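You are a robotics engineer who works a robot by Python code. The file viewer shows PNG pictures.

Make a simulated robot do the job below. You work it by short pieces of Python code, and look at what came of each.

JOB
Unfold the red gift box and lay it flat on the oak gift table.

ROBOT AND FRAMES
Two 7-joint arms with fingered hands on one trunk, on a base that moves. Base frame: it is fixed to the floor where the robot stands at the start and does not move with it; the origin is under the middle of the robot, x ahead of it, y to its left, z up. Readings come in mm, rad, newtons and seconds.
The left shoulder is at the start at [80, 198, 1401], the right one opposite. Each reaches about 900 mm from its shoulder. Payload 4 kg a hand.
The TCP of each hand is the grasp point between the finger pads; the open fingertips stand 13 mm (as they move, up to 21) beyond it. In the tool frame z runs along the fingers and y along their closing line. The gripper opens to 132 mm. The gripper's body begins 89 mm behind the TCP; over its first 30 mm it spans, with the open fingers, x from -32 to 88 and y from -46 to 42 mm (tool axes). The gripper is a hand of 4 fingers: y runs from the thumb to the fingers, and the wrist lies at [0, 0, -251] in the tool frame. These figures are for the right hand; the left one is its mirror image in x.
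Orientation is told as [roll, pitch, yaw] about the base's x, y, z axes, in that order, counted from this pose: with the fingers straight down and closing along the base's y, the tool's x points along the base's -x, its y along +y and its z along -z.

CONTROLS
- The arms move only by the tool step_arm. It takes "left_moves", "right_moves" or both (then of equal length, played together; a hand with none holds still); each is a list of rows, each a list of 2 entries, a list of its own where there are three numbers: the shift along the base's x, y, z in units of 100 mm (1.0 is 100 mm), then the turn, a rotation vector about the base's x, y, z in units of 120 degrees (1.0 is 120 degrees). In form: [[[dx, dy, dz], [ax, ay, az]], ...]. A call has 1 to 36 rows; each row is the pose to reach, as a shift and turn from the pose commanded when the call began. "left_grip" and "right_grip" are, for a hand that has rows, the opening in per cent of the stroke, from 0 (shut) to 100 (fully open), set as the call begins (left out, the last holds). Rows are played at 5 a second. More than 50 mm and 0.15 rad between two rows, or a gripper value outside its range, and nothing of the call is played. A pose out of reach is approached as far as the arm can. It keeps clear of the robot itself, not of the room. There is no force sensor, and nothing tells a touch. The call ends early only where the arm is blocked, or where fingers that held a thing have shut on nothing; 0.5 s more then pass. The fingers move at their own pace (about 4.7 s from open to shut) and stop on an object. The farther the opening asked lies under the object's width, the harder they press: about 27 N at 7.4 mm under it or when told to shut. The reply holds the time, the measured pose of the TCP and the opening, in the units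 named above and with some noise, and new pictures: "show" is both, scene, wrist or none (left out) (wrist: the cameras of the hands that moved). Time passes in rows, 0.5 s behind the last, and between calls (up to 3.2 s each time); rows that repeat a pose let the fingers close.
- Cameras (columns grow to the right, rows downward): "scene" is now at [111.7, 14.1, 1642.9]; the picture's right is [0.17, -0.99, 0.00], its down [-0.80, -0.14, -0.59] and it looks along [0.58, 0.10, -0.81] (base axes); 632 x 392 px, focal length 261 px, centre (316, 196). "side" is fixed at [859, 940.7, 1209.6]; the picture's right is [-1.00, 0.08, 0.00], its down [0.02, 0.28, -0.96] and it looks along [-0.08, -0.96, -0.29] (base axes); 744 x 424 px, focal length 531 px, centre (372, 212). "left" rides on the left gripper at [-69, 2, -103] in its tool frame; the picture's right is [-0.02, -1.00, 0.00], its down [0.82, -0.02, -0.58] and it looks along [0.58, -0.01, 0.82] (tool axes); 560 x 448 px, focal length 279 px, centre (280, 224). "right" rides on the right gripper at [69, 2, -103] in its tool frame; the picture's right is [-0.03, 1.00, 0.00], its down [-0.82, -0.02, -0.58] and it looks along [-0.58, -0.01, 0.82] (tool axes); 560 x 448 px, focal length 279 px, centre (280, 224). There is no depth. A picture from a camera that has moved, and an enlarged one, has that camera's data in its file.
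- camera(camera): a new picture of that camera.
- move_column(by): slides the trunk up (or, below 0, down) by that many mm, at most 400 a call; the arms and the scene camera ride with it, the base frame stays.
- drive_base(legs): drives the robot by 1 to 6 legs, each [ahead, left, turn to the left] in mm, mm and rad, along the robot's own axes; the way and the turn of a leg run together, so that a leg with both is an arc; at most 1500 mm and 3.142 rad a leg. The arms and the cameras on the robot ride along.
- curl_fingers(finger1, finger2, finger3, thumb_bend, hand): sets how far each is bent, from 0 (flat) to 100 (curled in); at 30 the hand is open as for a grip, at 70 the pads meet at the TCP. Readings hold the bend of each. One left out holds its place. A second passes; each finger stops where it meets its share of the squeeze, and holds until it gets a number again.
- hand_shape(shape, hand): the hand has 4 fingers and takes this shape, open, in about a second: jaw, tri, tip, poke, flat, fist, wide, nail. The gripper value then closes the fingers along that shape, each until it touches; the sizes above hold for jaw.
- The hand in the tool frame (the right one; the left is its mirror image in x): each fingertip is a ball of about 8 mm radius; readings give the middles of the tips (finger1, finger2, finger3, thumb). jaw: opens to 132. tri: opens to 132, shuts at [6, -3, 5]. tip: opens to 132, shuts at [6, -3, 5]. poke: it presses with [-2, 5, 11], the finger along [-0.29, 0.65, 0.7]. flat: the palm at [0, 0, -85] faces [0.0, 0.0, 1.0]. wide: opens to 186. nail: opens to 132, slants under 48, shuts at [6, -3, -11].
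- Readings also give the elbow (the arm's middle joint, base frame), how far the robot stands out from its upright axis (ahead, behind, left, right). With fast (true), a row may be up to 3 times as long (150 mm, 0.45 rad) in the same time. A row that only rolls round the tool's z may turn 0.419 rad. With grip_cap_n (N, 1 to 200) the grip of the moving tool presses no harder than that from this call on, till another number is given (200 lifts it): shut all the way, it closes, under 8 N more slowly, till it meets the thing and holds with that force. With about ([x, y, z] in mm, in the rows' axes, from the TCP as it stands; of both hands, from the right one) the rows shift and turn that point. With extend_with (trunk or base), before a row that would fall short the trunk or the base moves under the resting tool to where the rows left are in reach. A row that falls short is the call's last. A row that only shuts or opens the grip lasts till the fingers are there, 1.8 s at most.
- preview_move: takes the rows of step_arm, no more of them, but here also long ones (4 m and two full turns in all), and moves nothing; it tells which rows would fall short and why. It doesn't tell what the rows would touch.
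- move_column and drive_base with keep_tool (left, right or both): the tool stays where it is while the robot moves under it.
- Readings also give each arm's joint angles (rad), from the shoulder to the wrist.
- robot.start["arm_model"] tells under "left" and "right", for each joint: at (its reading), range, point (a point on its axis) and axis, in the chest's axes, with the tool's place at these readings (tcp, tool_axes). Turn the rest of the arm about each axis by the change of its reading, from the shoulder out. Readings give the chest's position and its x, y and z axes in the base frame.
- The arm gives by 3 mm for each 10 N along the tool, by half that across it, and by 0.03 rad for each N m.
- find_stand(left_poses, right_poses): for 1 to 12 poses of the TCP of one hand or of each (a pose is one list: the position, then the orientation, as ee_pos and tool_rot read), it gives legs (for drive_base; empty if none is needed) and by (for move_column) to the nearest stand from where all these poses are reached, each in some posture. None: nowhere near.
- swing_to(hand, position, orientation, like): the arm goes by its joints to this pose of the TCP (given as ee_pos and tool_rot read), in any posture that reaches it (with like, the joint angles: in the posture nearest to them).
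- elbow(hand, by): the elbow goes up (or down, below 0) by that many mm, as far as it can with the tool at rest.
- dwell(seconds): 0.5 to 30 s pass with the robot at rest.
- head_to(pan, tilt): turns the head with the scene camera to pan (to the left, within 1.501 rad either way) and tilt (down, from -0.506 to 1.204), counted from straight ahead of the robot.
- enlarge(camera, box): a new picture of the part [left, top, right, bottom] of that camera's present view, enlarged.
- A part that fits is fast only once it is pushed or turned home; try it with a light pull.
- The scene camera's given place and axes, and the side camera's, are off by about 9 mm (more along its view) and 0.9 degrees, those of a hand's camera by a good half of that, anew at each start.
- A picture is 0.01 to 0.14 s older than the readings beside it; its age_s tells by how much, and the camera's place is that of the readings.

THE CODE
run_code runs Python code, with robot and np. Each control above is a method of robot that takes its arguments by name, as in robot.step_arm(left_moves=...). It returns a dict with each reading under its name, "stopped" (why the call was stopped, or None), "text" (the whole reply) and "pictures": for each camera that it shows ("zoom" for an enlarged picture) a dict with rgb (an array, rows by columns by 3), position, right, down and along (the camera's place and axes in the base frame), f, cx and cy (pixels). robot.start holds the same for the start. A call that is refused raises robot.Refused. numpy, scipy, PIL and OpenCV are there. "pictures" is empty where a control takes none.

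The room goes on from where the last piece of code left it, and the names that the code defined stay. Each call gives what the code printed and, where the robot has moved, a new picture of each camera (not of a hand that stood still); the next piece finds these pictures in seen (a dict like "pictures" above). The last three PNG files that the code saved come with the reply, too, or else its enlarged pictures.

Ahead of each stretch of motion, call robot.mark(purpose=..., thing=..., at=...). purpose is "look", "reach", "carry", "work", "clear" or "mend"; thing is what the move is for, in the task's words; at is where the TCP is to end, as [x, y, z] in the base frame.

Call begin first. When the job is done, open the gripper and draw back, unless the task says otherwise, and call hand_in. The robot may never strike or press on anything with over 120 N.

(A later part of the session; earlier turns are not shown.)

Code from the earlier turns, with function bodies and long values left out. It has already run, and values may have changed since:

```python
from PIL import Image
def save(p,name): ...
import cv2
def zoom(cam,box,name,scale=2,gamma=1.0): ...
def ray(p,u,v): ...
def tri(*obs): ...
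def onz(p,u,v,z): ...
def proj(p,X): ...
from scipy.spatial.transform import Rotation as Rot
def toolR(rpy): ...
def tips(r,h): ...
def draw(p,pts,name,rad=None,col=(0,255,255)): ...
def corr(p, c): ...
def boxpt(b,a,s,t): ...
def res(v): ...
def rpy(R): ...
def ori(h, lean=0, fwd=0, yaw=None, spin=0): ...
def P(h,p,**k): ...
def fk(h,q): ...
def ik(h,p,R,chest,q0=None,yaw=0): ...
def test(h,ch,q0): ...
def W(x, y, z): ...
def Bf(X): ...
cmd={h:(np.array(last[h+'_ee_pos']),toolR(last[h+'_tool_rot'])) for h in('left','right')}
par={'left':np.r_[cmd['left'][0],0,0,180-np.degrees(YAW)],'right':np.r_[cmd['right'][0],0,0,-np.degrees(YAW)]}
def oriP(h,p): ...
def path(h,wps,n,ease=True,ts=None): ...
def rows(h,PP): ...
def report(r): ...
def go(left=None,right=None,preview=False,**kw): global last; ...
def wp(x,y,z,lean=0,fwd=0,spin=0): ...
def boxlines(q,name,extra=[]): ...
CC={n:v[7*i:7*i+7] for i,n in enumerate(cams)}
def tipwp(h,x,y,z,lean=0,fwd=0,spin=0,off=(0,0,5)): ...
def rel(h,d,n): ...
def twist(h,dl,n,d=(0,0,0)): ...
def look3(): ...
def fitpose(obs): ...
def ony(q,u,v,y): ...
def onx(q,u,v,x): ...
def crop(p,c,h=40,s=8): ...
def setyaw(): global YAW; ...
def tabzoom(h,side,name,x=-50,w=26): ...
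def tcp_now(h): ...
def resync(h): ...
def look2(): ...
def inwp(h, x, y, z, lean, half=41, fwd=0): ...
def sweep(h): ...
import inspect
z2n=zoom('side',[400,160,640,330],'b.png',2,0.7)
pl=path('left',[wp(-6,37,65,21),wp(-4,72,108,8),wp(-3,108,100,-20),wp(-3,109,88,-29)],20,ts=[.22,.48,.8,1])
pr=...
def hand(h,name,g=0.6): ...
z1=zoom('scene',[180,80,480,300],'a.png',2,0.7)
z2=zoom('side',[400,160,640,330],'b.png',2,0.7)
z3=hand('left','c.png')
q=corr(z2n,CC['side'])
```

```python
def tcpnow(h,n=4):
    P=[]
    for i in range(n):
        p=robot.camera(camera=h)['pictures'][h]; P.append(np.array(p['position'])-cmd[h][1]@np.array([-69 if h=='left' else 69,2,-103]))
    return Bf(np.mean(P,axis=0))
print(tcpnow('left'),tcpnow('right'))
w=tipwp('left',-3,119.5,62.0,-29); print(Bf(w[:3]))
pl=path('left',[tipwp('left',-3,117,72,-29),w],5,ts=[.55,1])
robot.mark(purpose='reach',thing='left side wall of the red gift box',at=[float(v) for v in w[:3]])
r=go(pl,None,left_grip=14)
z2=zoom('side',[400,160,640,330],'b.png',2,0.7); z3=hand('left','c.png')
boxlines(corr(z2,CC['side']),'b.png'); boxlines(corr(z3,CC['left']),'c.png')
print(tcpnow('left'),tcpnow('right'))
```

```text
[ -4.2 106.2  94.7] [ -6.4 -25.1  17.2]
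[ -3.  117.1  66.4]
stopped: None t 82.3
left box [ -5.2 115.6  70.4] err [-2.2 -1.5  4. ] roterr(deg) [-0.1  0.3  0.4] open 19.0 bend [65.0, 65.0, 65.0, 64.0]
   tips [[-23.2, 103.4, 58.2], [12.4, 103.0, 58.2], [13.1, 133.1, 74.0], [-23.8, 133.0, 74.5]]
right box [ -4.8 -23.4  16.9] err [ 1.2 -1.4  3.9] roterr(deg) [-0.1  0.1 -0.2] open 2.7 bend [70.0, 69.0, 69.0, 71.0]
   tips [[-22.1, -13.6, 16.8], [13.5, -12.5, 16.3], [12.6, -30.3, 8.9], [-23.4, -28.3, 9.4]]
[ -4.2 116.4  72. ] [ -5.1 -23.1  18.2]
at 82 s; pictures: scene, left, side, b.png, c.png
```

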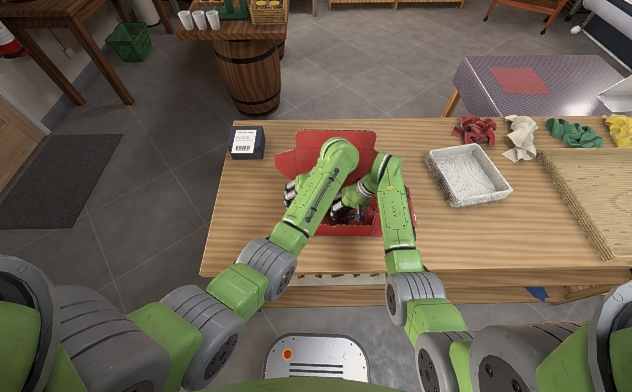

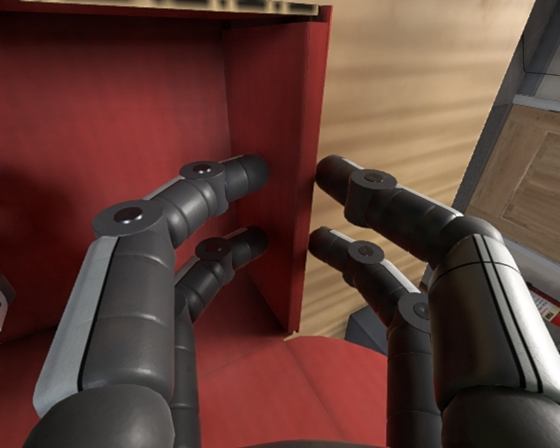

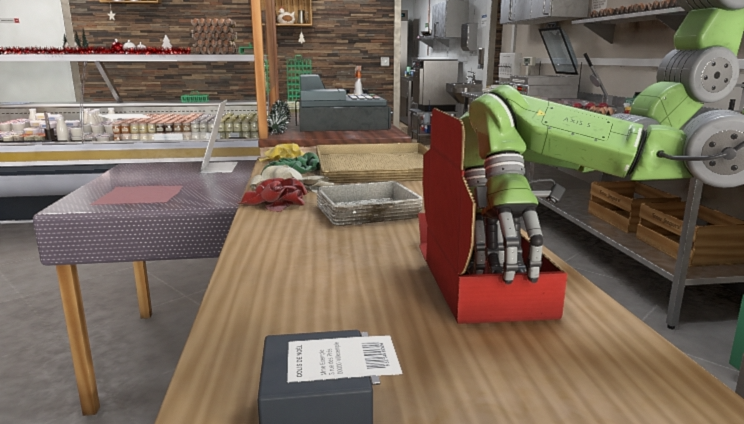

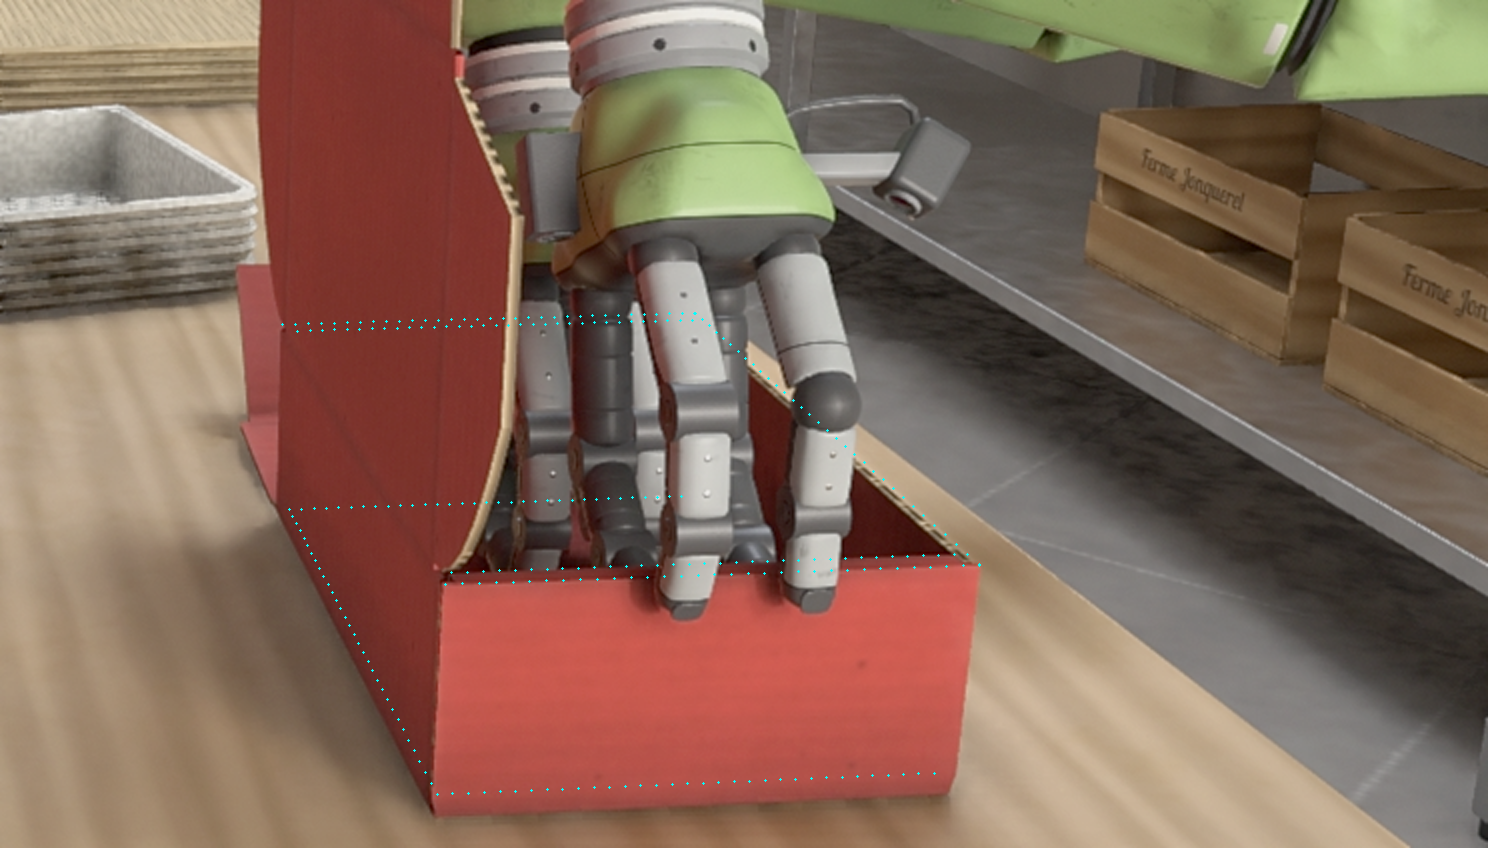

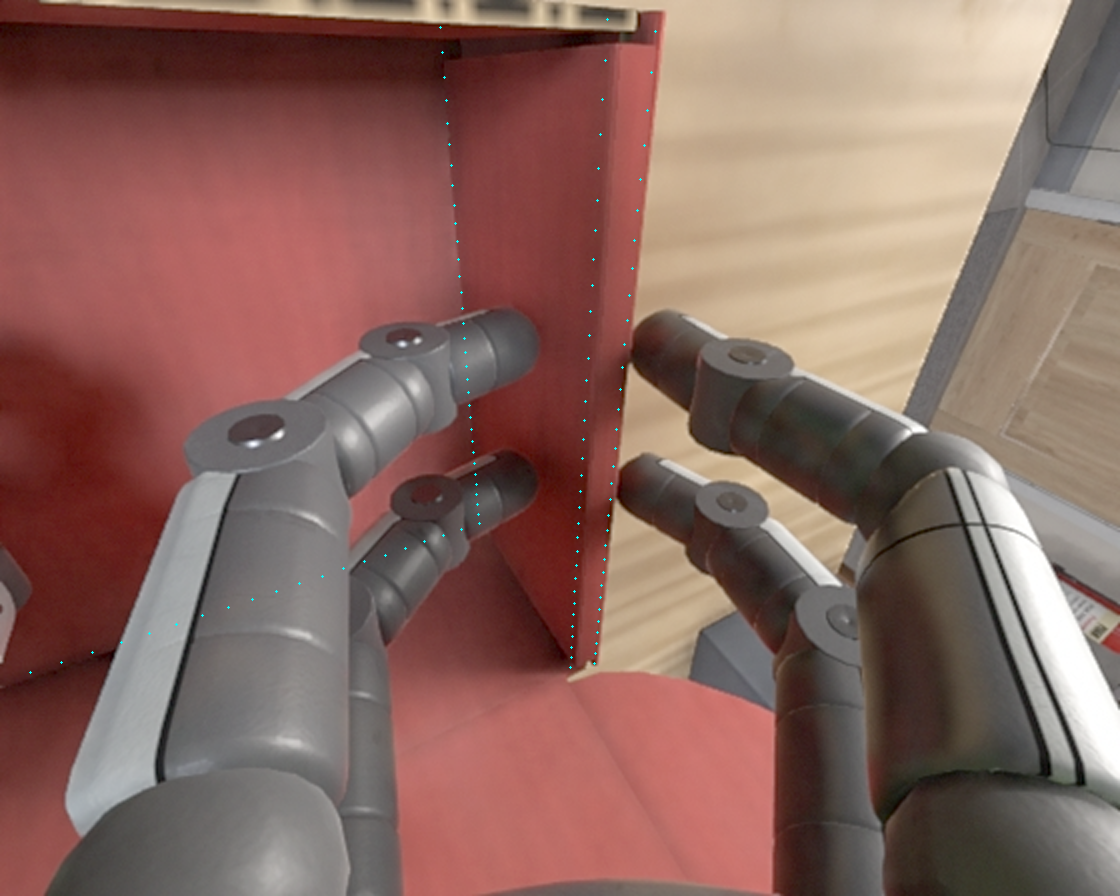

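```python
par['left'][:3]+=np.array([-1.9,-1.7,4.1]); cmd['left']=(par['left'][:3].copy(),Rot.from_rotvec(np.radians([0,0.3,0.35])).as_matrix()@cmd['left'][1])
w=tipwp('left',-3,119.8,62.0,-29)
robot.mark(purpose='reach',thing='left side wall of the red gift box',at=[float(v) for v in w[:3]])
r=go(path('left',[w],2),None)
r=go(np.array([w]),None,left_grip=0,grip_cap_n=200)
z2=zoom('side',[400,160,640,330],'b.png',2,0.7); z3=hand('left','c.png')
boxlines(corr(z2,CC['side']),'b.png'); boxlines(corr(z3,CC['left']),'c.png')
zt0=tabzoom('right',1,'a.png') if False else None
```

```text
stopped: None t 83.1
left box [ -2.4 117.8  65.6] err [ 0.6  0.5 -0.8] roterr(deg) [-0.1 -0.2 -0.2] open 19.0 bend [65.0, 65.0, 65.0, 64.0]
   tips [[-20.4, 105.8, 53.3], [15.2, 105.1, 53.5], [16.1, 135.2, 69.3], [-20.8, 135.5, 69.5]]
right box [ -4.9 -23.2  17.1] err [ 1.1 -1.2  4.1] roterr(deg) [-0.1 -0.2 -0.4] open 3.5 bend [70.0, 69.0, 69.0, 69.0]
   tips [[-22.2, -13.4, 17.0], [13.4, -12.4, 16.5], [13.3, -29.8, 7.7], [-23.6, -28.9, 7.7]]
stopped: None t 84.3
left box [ -2.7 117.8  64.7] err [ 0.3  0.5 -1.7] roterr(deg) [-0.9 -0.1 -0.2] open 9.8 bend [68.0, 69.0, 68.0, 67.0]
   tips [[-20.3, 110.6, 54.9], [15.7, 109.6, 55.7], [15.0, 130.1, 66.9], [-21.9, 129.7, 66.1]]
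right box [ -4.6 -23.3  17.1] err [ 1.4 -1.3  4.1] roterr(deg) [-0.1  0.1 -0.2] open 2.8 bend [70.0, 69.0, 69.0, 69.0]
   tips [[-21.9, -13.5, 17.1], [13.7, -12.4, 16.5], [13.4, -30.2, 8.6], [-23.4, -29.1, 7.8]]
at 84 s; pictures: scene, left, side, b.png, c.png
```

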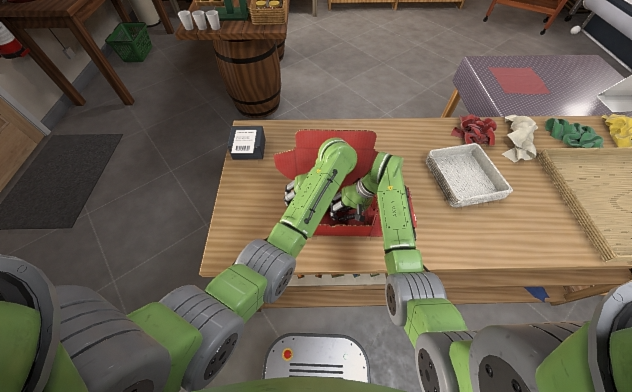

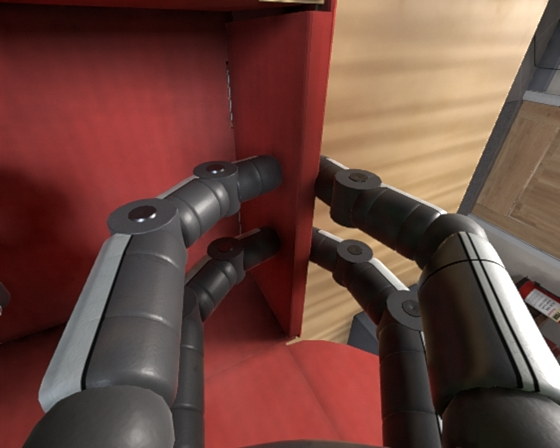

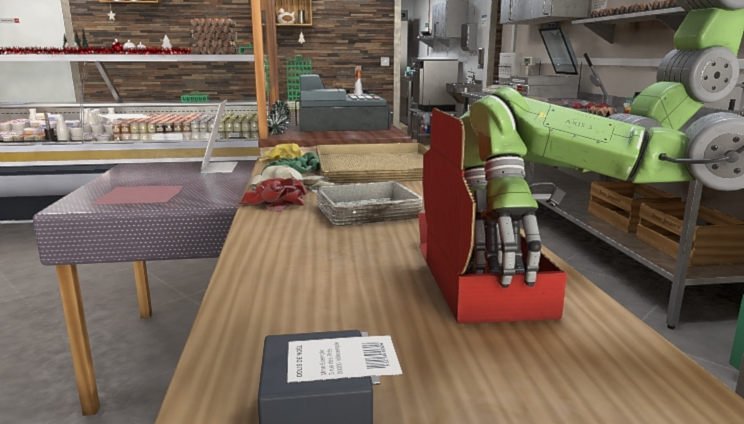

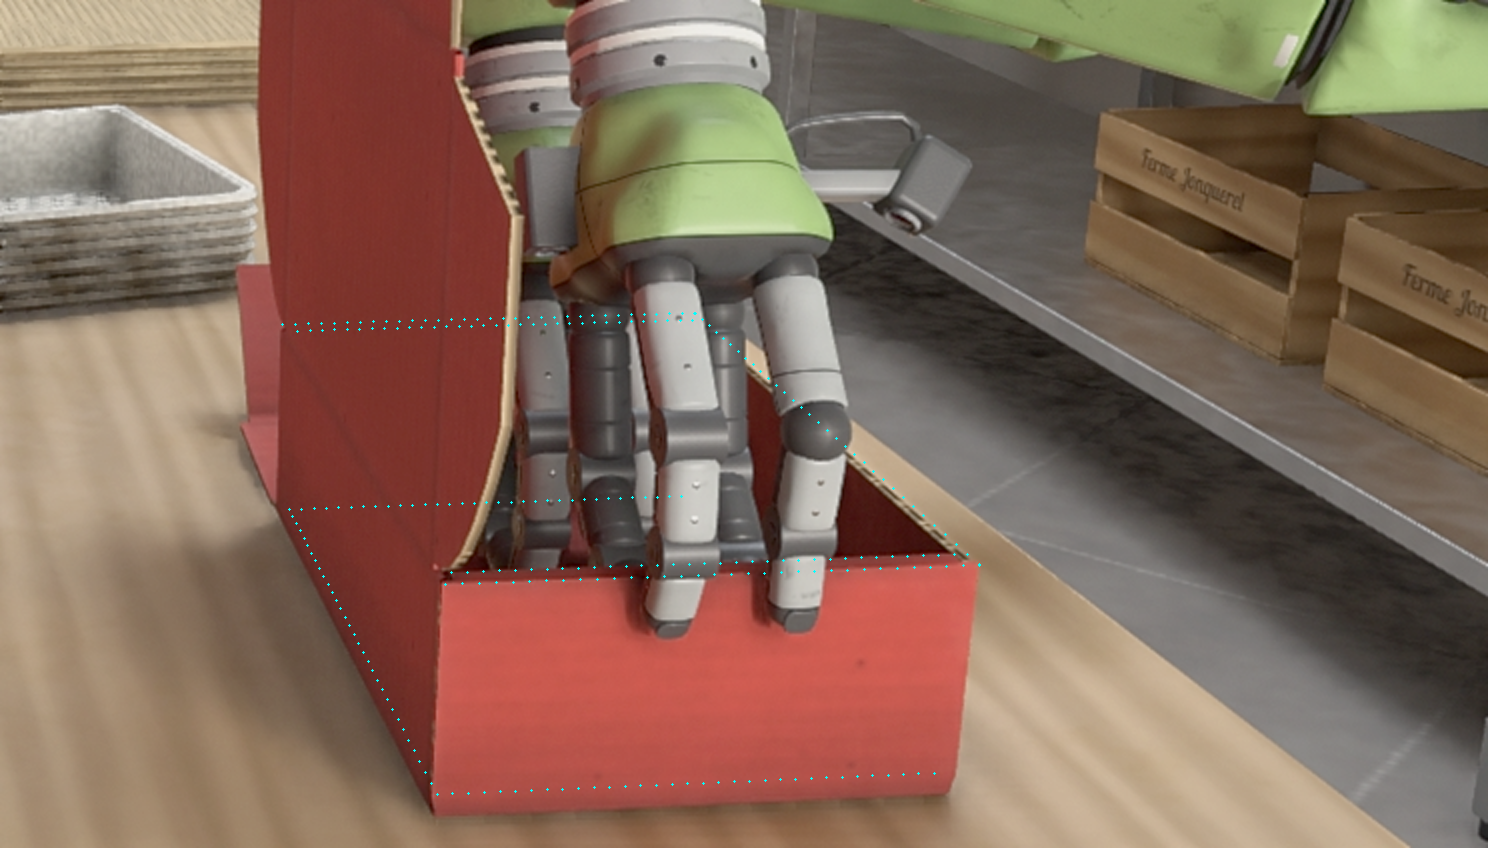

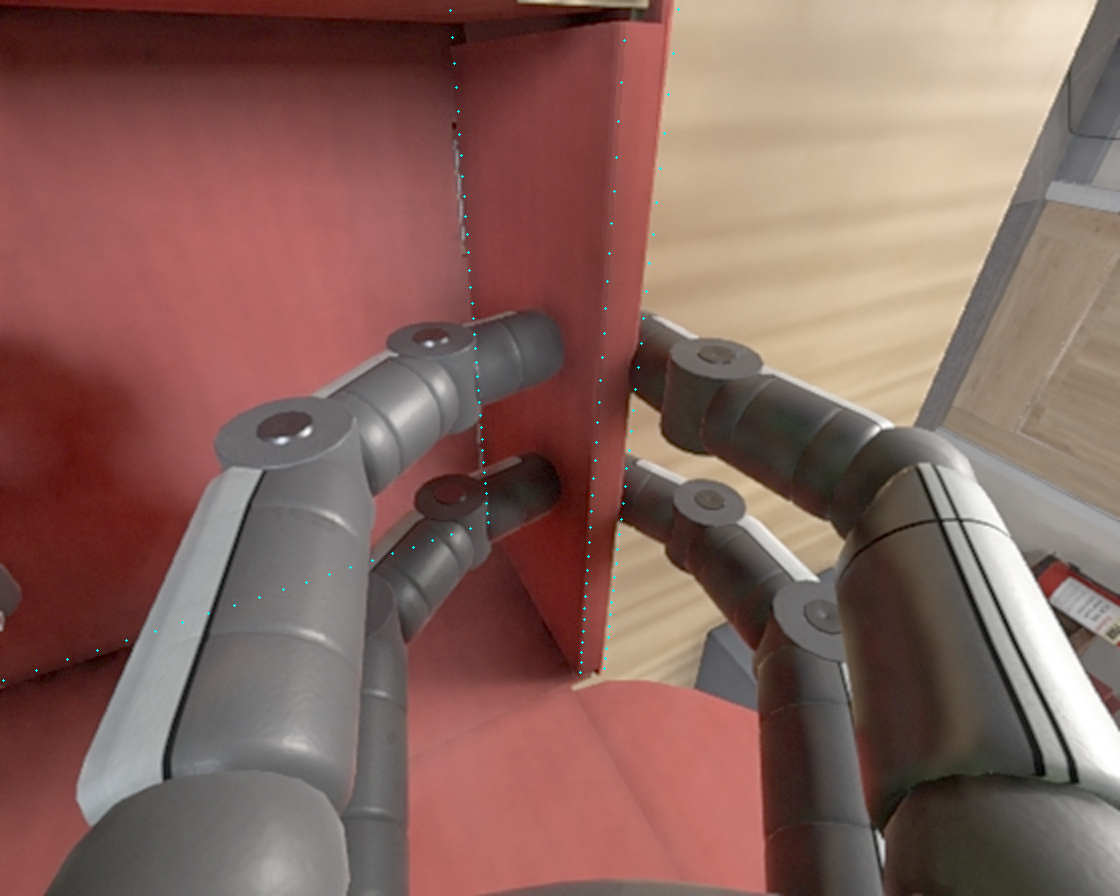

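```python
zt0=tabzoom('left',1,'a.png')
robot.mark(purpose='work',thing='left side wall of the red gift box (lift its tabs out of the slots)',at=[float(v) for v in W(-3,116,75)])
r=go(rel('left',[0,-3,8],4),rel('right',[0,0,-7],4))
zt1=tabzoom('left',1,'b.png')
if r['left_opening']>5 and not r['stopped']:
    r=go(twist('left',14,7),None)
    zt2=tabzoom('left',1,'c.png')
```

```text
px per mm up/out [11.3  4.6] [33.2 -1.5]
stopped: None t 85.6
left box [ -1.9 116.4  70.7] err [ 1.1  2.1 -3.7] roterr(deg) [-0.7 -0.2 -0.1] open 9.6 bend [69.0, 69.0, 68.0, 67.0]
   tips [[-19.5, 109.2, 60.8], [16.6, 109.0, 62.7], [16.3, 127.9, 72.9], [-21.2, 128.3, 72.1]]
right box [ -4.6 -25.7  15.9] err [ 1.4 -3.7  9.9] roterr(deg) [-0.2  0.1 -0. ] open 3.3 bend [69.0, 69.0, 71.0, 73.0]
   tips [[-21.9, -16.0, 15.8], [13.7, -14.8, 15.2], [13.0, -30.1, 10.1], [-24.0, -29.6, 10.7]]
px per mm up/out [10.8  4.4] [32.1 -1.5]
stopped: None t 87.5
left box [ -3.2 118.3  71. ] err [-0.2  2.9 -3.7] roterr(deg) [-0.2 -0.  -0.2] open 8.8 bend [70.0, 70.0, 69.0, 67.0]
   tips [[-21.4, 110.4, 65.1], [14.1, 111.6, 65.2], [15.1, 129.8, 70.4], [-22.4, 130.1, 70.0]]
right box [ -4.4 -22.1  18.4] err [ 1.6 -0.1 12.4] roterr(deg) [-0.  -0.  -0.2] open 2.6 bend [69.0, 69.0, 70.0, 69.0]
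   tips [[-21.7, -12.3, 18.3], [13.9, -11.2, 17.8], [13.8, -27.8, 10.2], [-23.1, -28.2, 11.8]]
px per mm up/out [5.1 4.4] [31.8 -0.4]
at 87 s; pictures: scene, left, side, a.png, b.png, c.png
```

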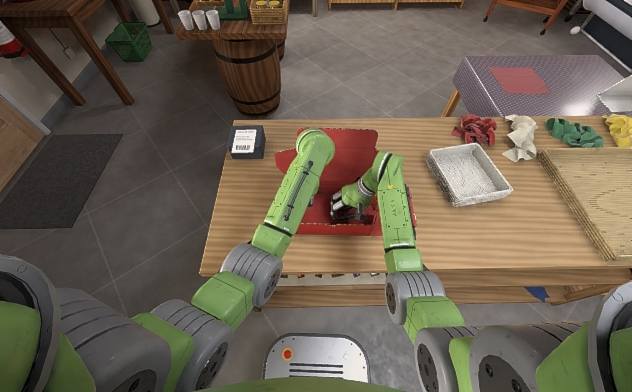

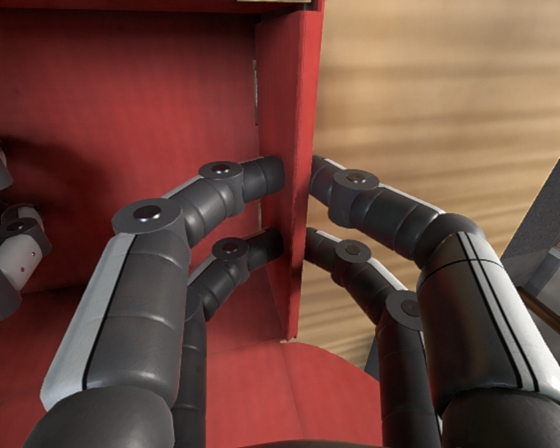

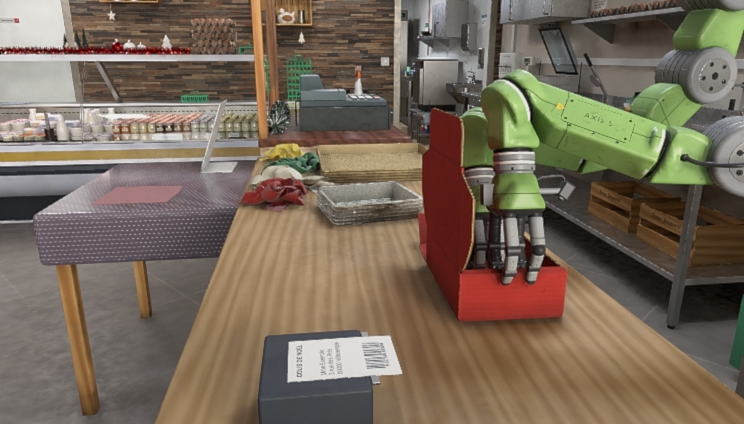

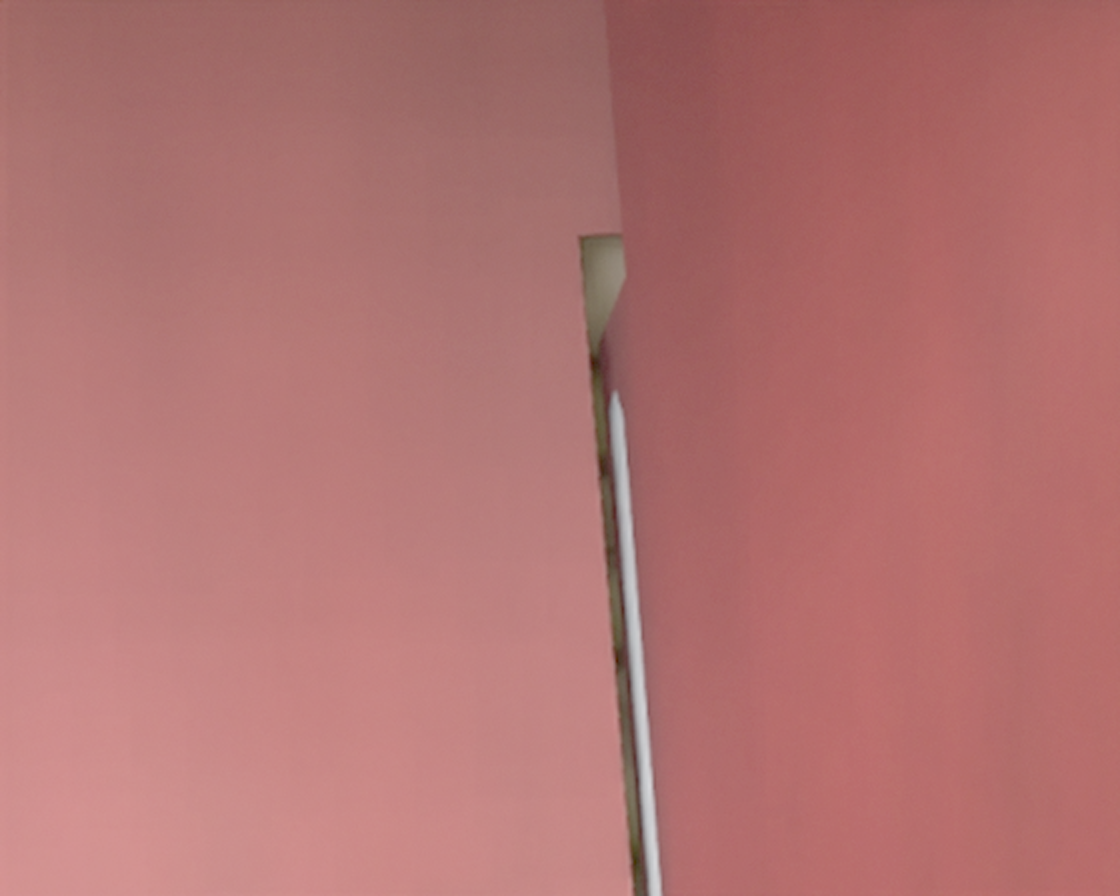

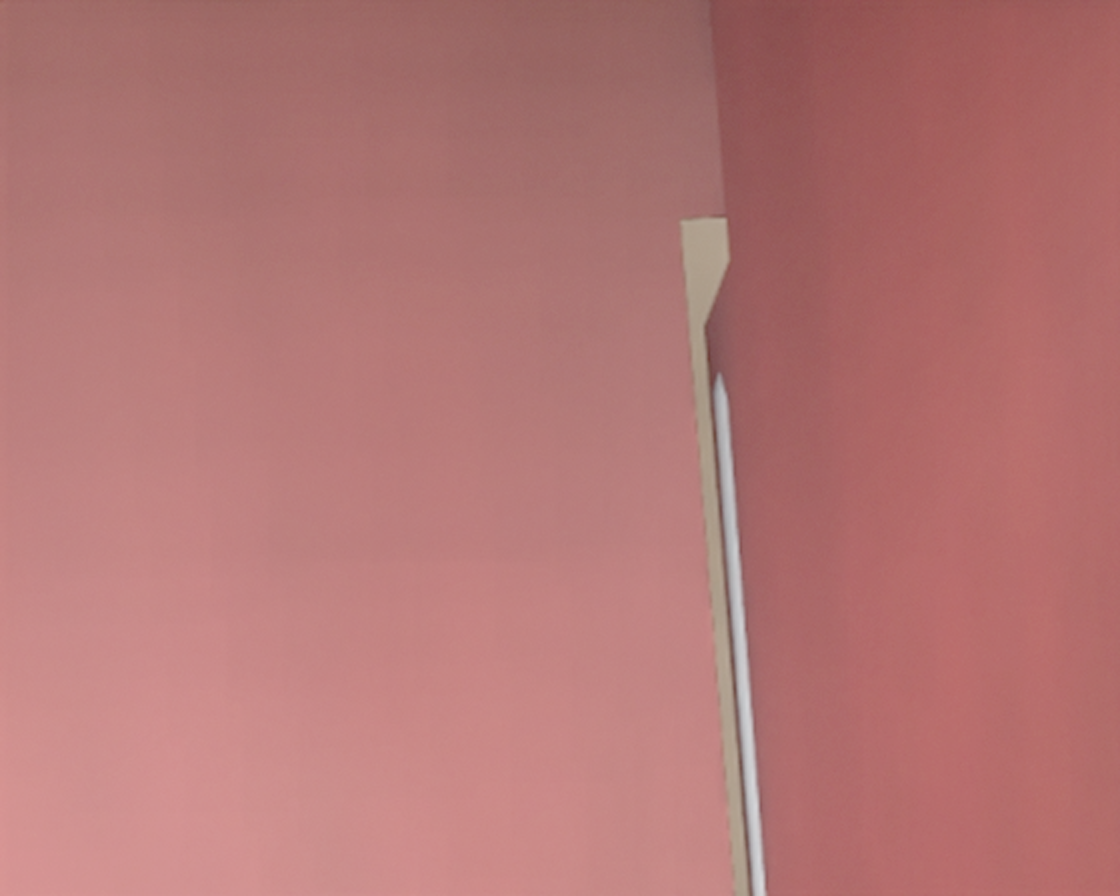

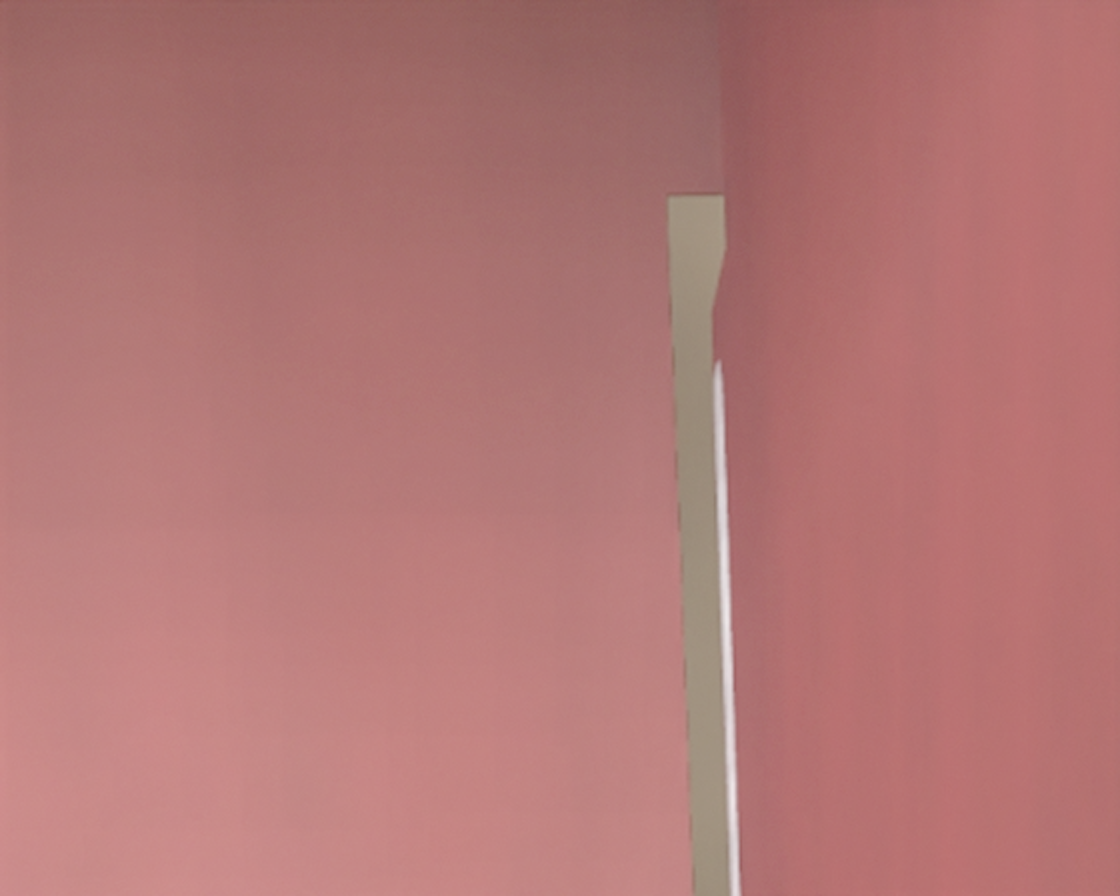

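```python
r=go(twist('left',11,5,d=(0,0.5,0)),None)
zt3=tabzoom('left',1,'a.png')
z2=zoom('side',[440,240,580,330],'b.png',2,0.6); z3=hand('left','c.png')
```

```text
stopped: None t 88.9
left box [ -5.  119.   71.9] err [-2.   2.3 -3. ] roterr(deg) [ 0.1 -0.3  0.1] open 9.0 bend [70.0, 70.0, 70.0, 68.0]
   tips [[-22.4, 110.3, 65.8], [14.1, 109.8, 67.3], [13.2, 129.1, 69.7], [-24.0, 128.3, 69.2]]
right box [ -4.7 -21.8  18.7] err [ 1.3  0.2 12.7] roterr(deg) [-0.  -0.  -0.2] open 2.6 bend [69.0, 69.0, 69.0, 69.0]
   tips [[-22.0, -12.0, 18.6], [13.6, -10.9, 18.1], [13.5, -27.5, 10.5], [-23.4, -27.9, 12.1]]
px per mm up/out [1.2 4.7] [31.7  0.4]
at 89 s; pictures: scene, left, side, a.png, b.png, c.png
```

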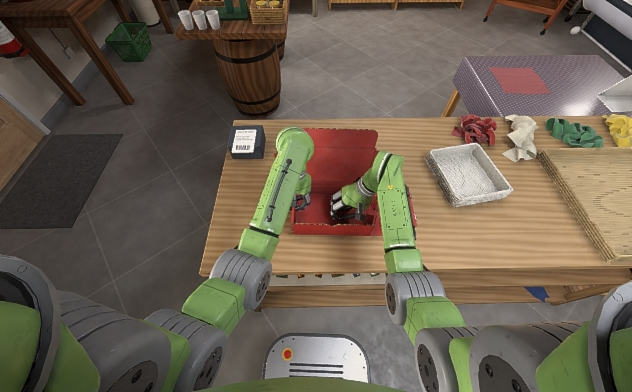

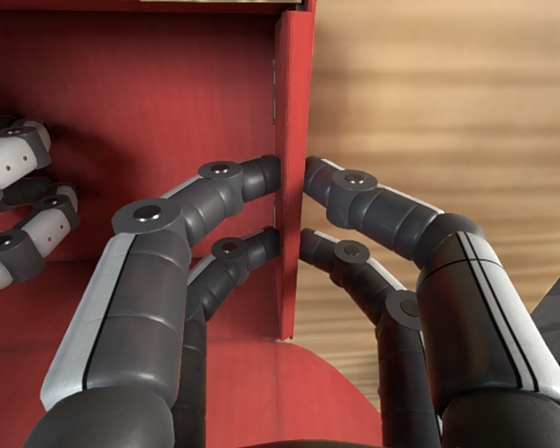

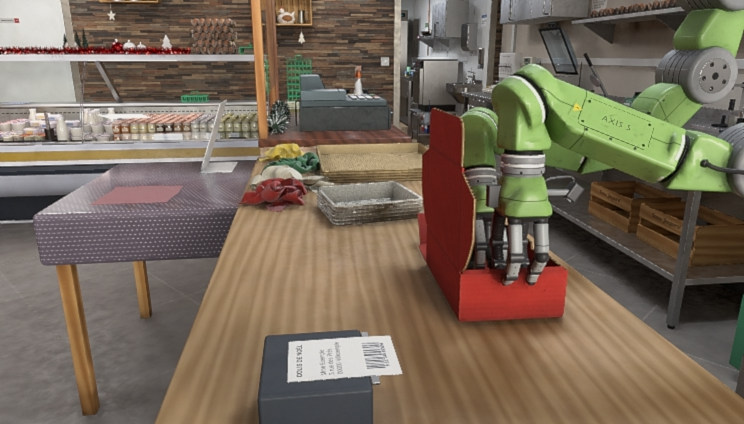

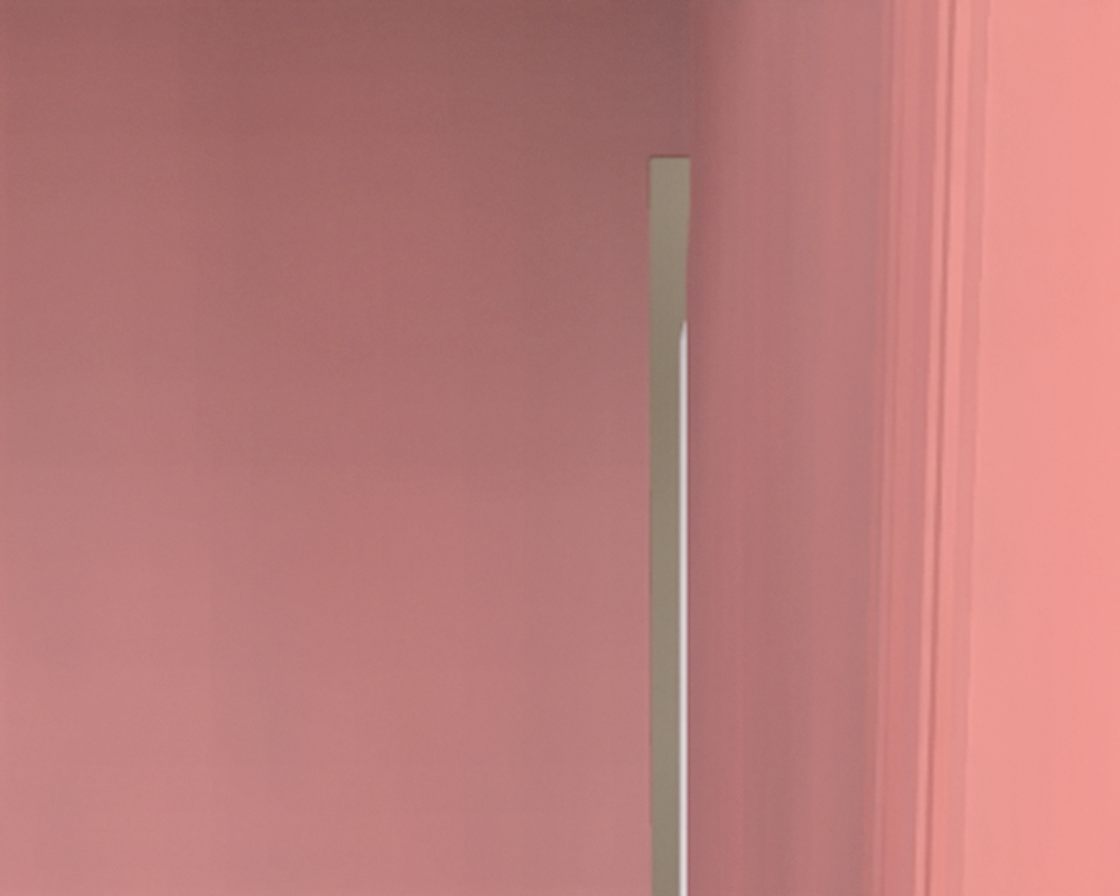

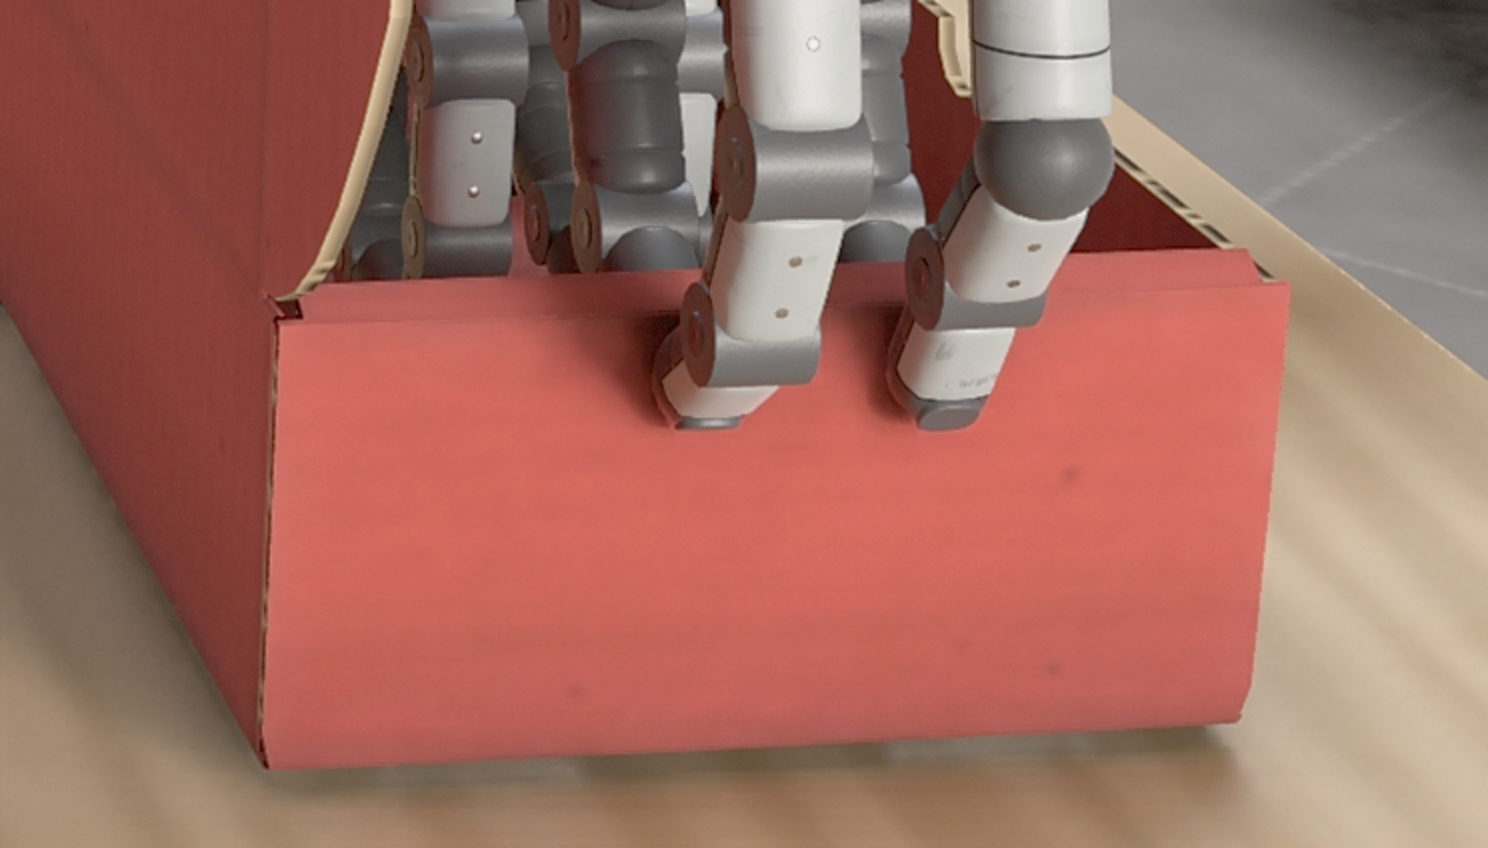

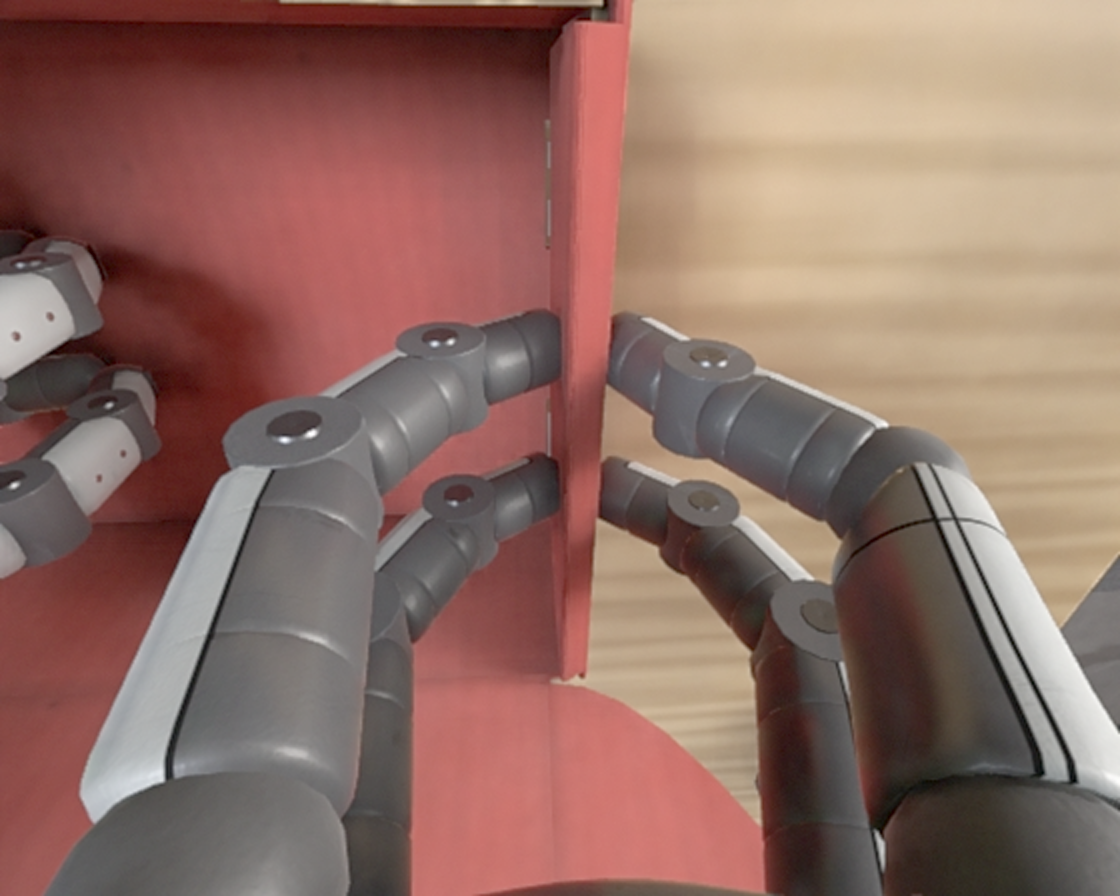

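```python
za=tabzoom('right',1,'a.png',x=-50,w=36)
zb=hand('right','b.png')
zc=zoom('scene',[285,185,335,240],'c.png',2,0.6)
```

```text
px per mm up/out [22.1  2.5] [14.6 -1.8]
at 89 s; pictures: a.png, b.png, c.png
```

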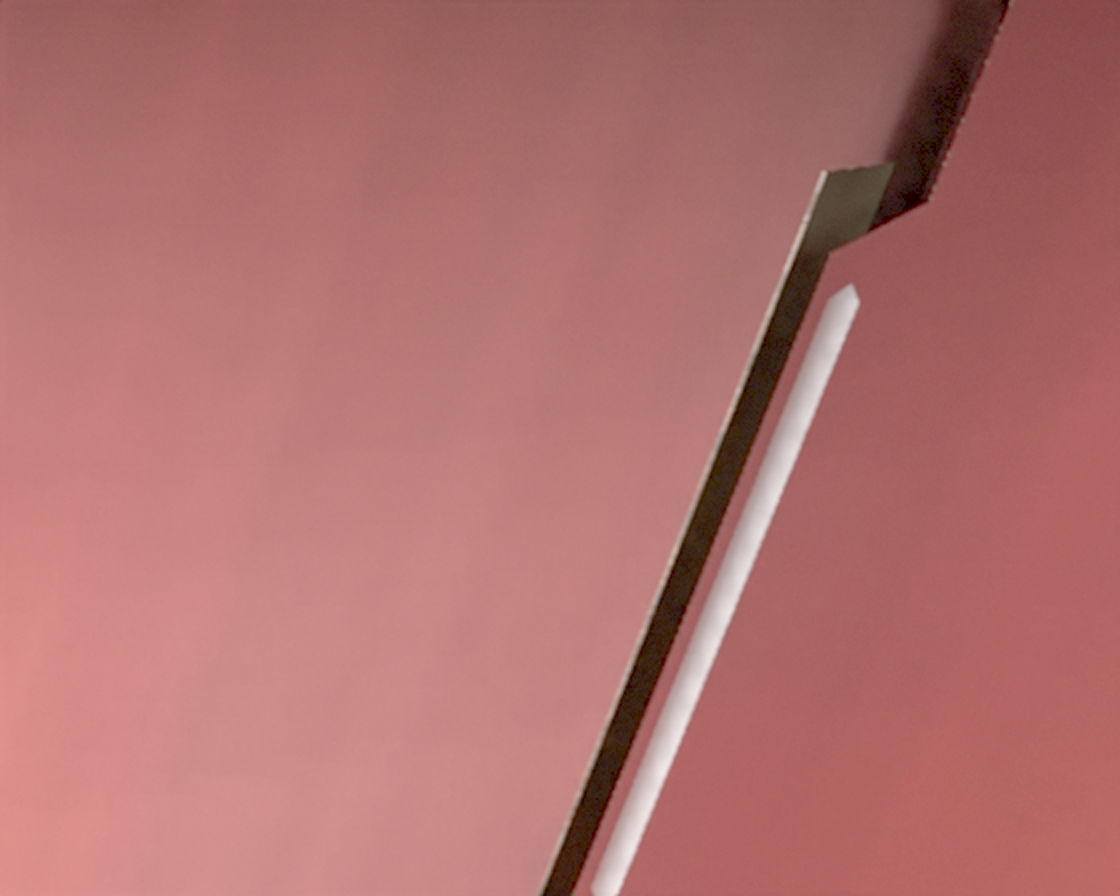

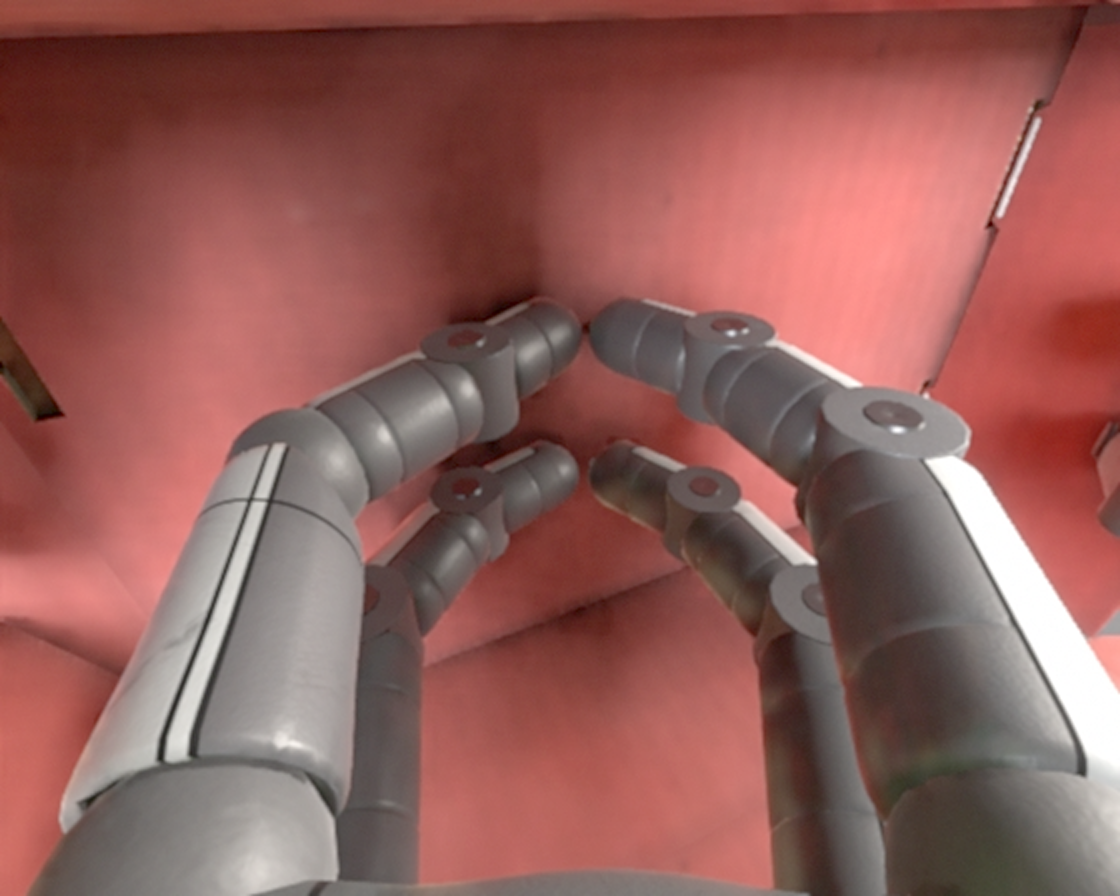

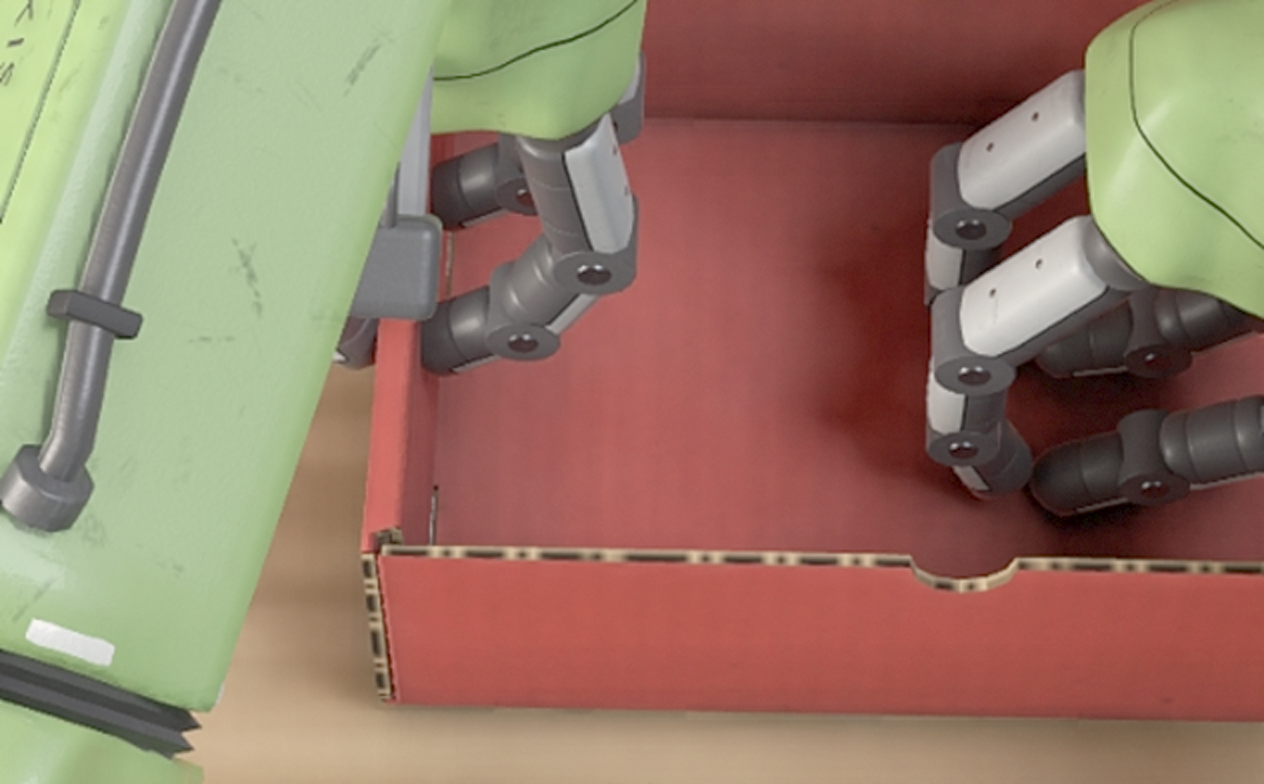

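```python
robot.mark(purpose='work',thing='left side wall of the red gift box (let the inner wall swing in)',at=[float(v) for v in W(-3,124,88)])
r=go(twist('left',12,7,d=(0,5,9)),None,grip_cap_n=8,left_grip=0)
za=tabzoom('right',1,'a.png',x=-50,w=36)
z2=zoom('side',[440,240,580,330],'b.png',2,0.6)
zc=zoom('scene',[285,185,335,240],'c.png',2,0.6)
```

```text
stopped: None t 90.7
left box [ -1.9 123.2  87.6] err [1.1 0.7 3.7] roterr(deg) [-0.3 -0.5  0.2] open 7.7 bend [72.0, 72.0, 71.0, 68.0]
   tips [[-19.9, 118.3, 86.0], [16.4, 117.8, 87.1], [15.9, 129.6, 84.6], [-19.3, 130.0, 83.6]]
right box [ -3.2 -22.9  17.9] err [ 2.8 -0.9 11.9] roterr(deg) [ 0.  -0.5 -0.1] open 2.6 bend [69.0, 69.0, 69.0, 69.0]
   tips [[-20.5, -13.2, 17.7], [15.1, -12.0, 17.5], [14.6, -29.9, 8.2], [-21.2, -29.0, 9.2]]
px per mm up/out [22.3  2.6] [14.7 -1.8]
at 91 s; pictures: scene, left, side, a.png, b.png, c.png
```

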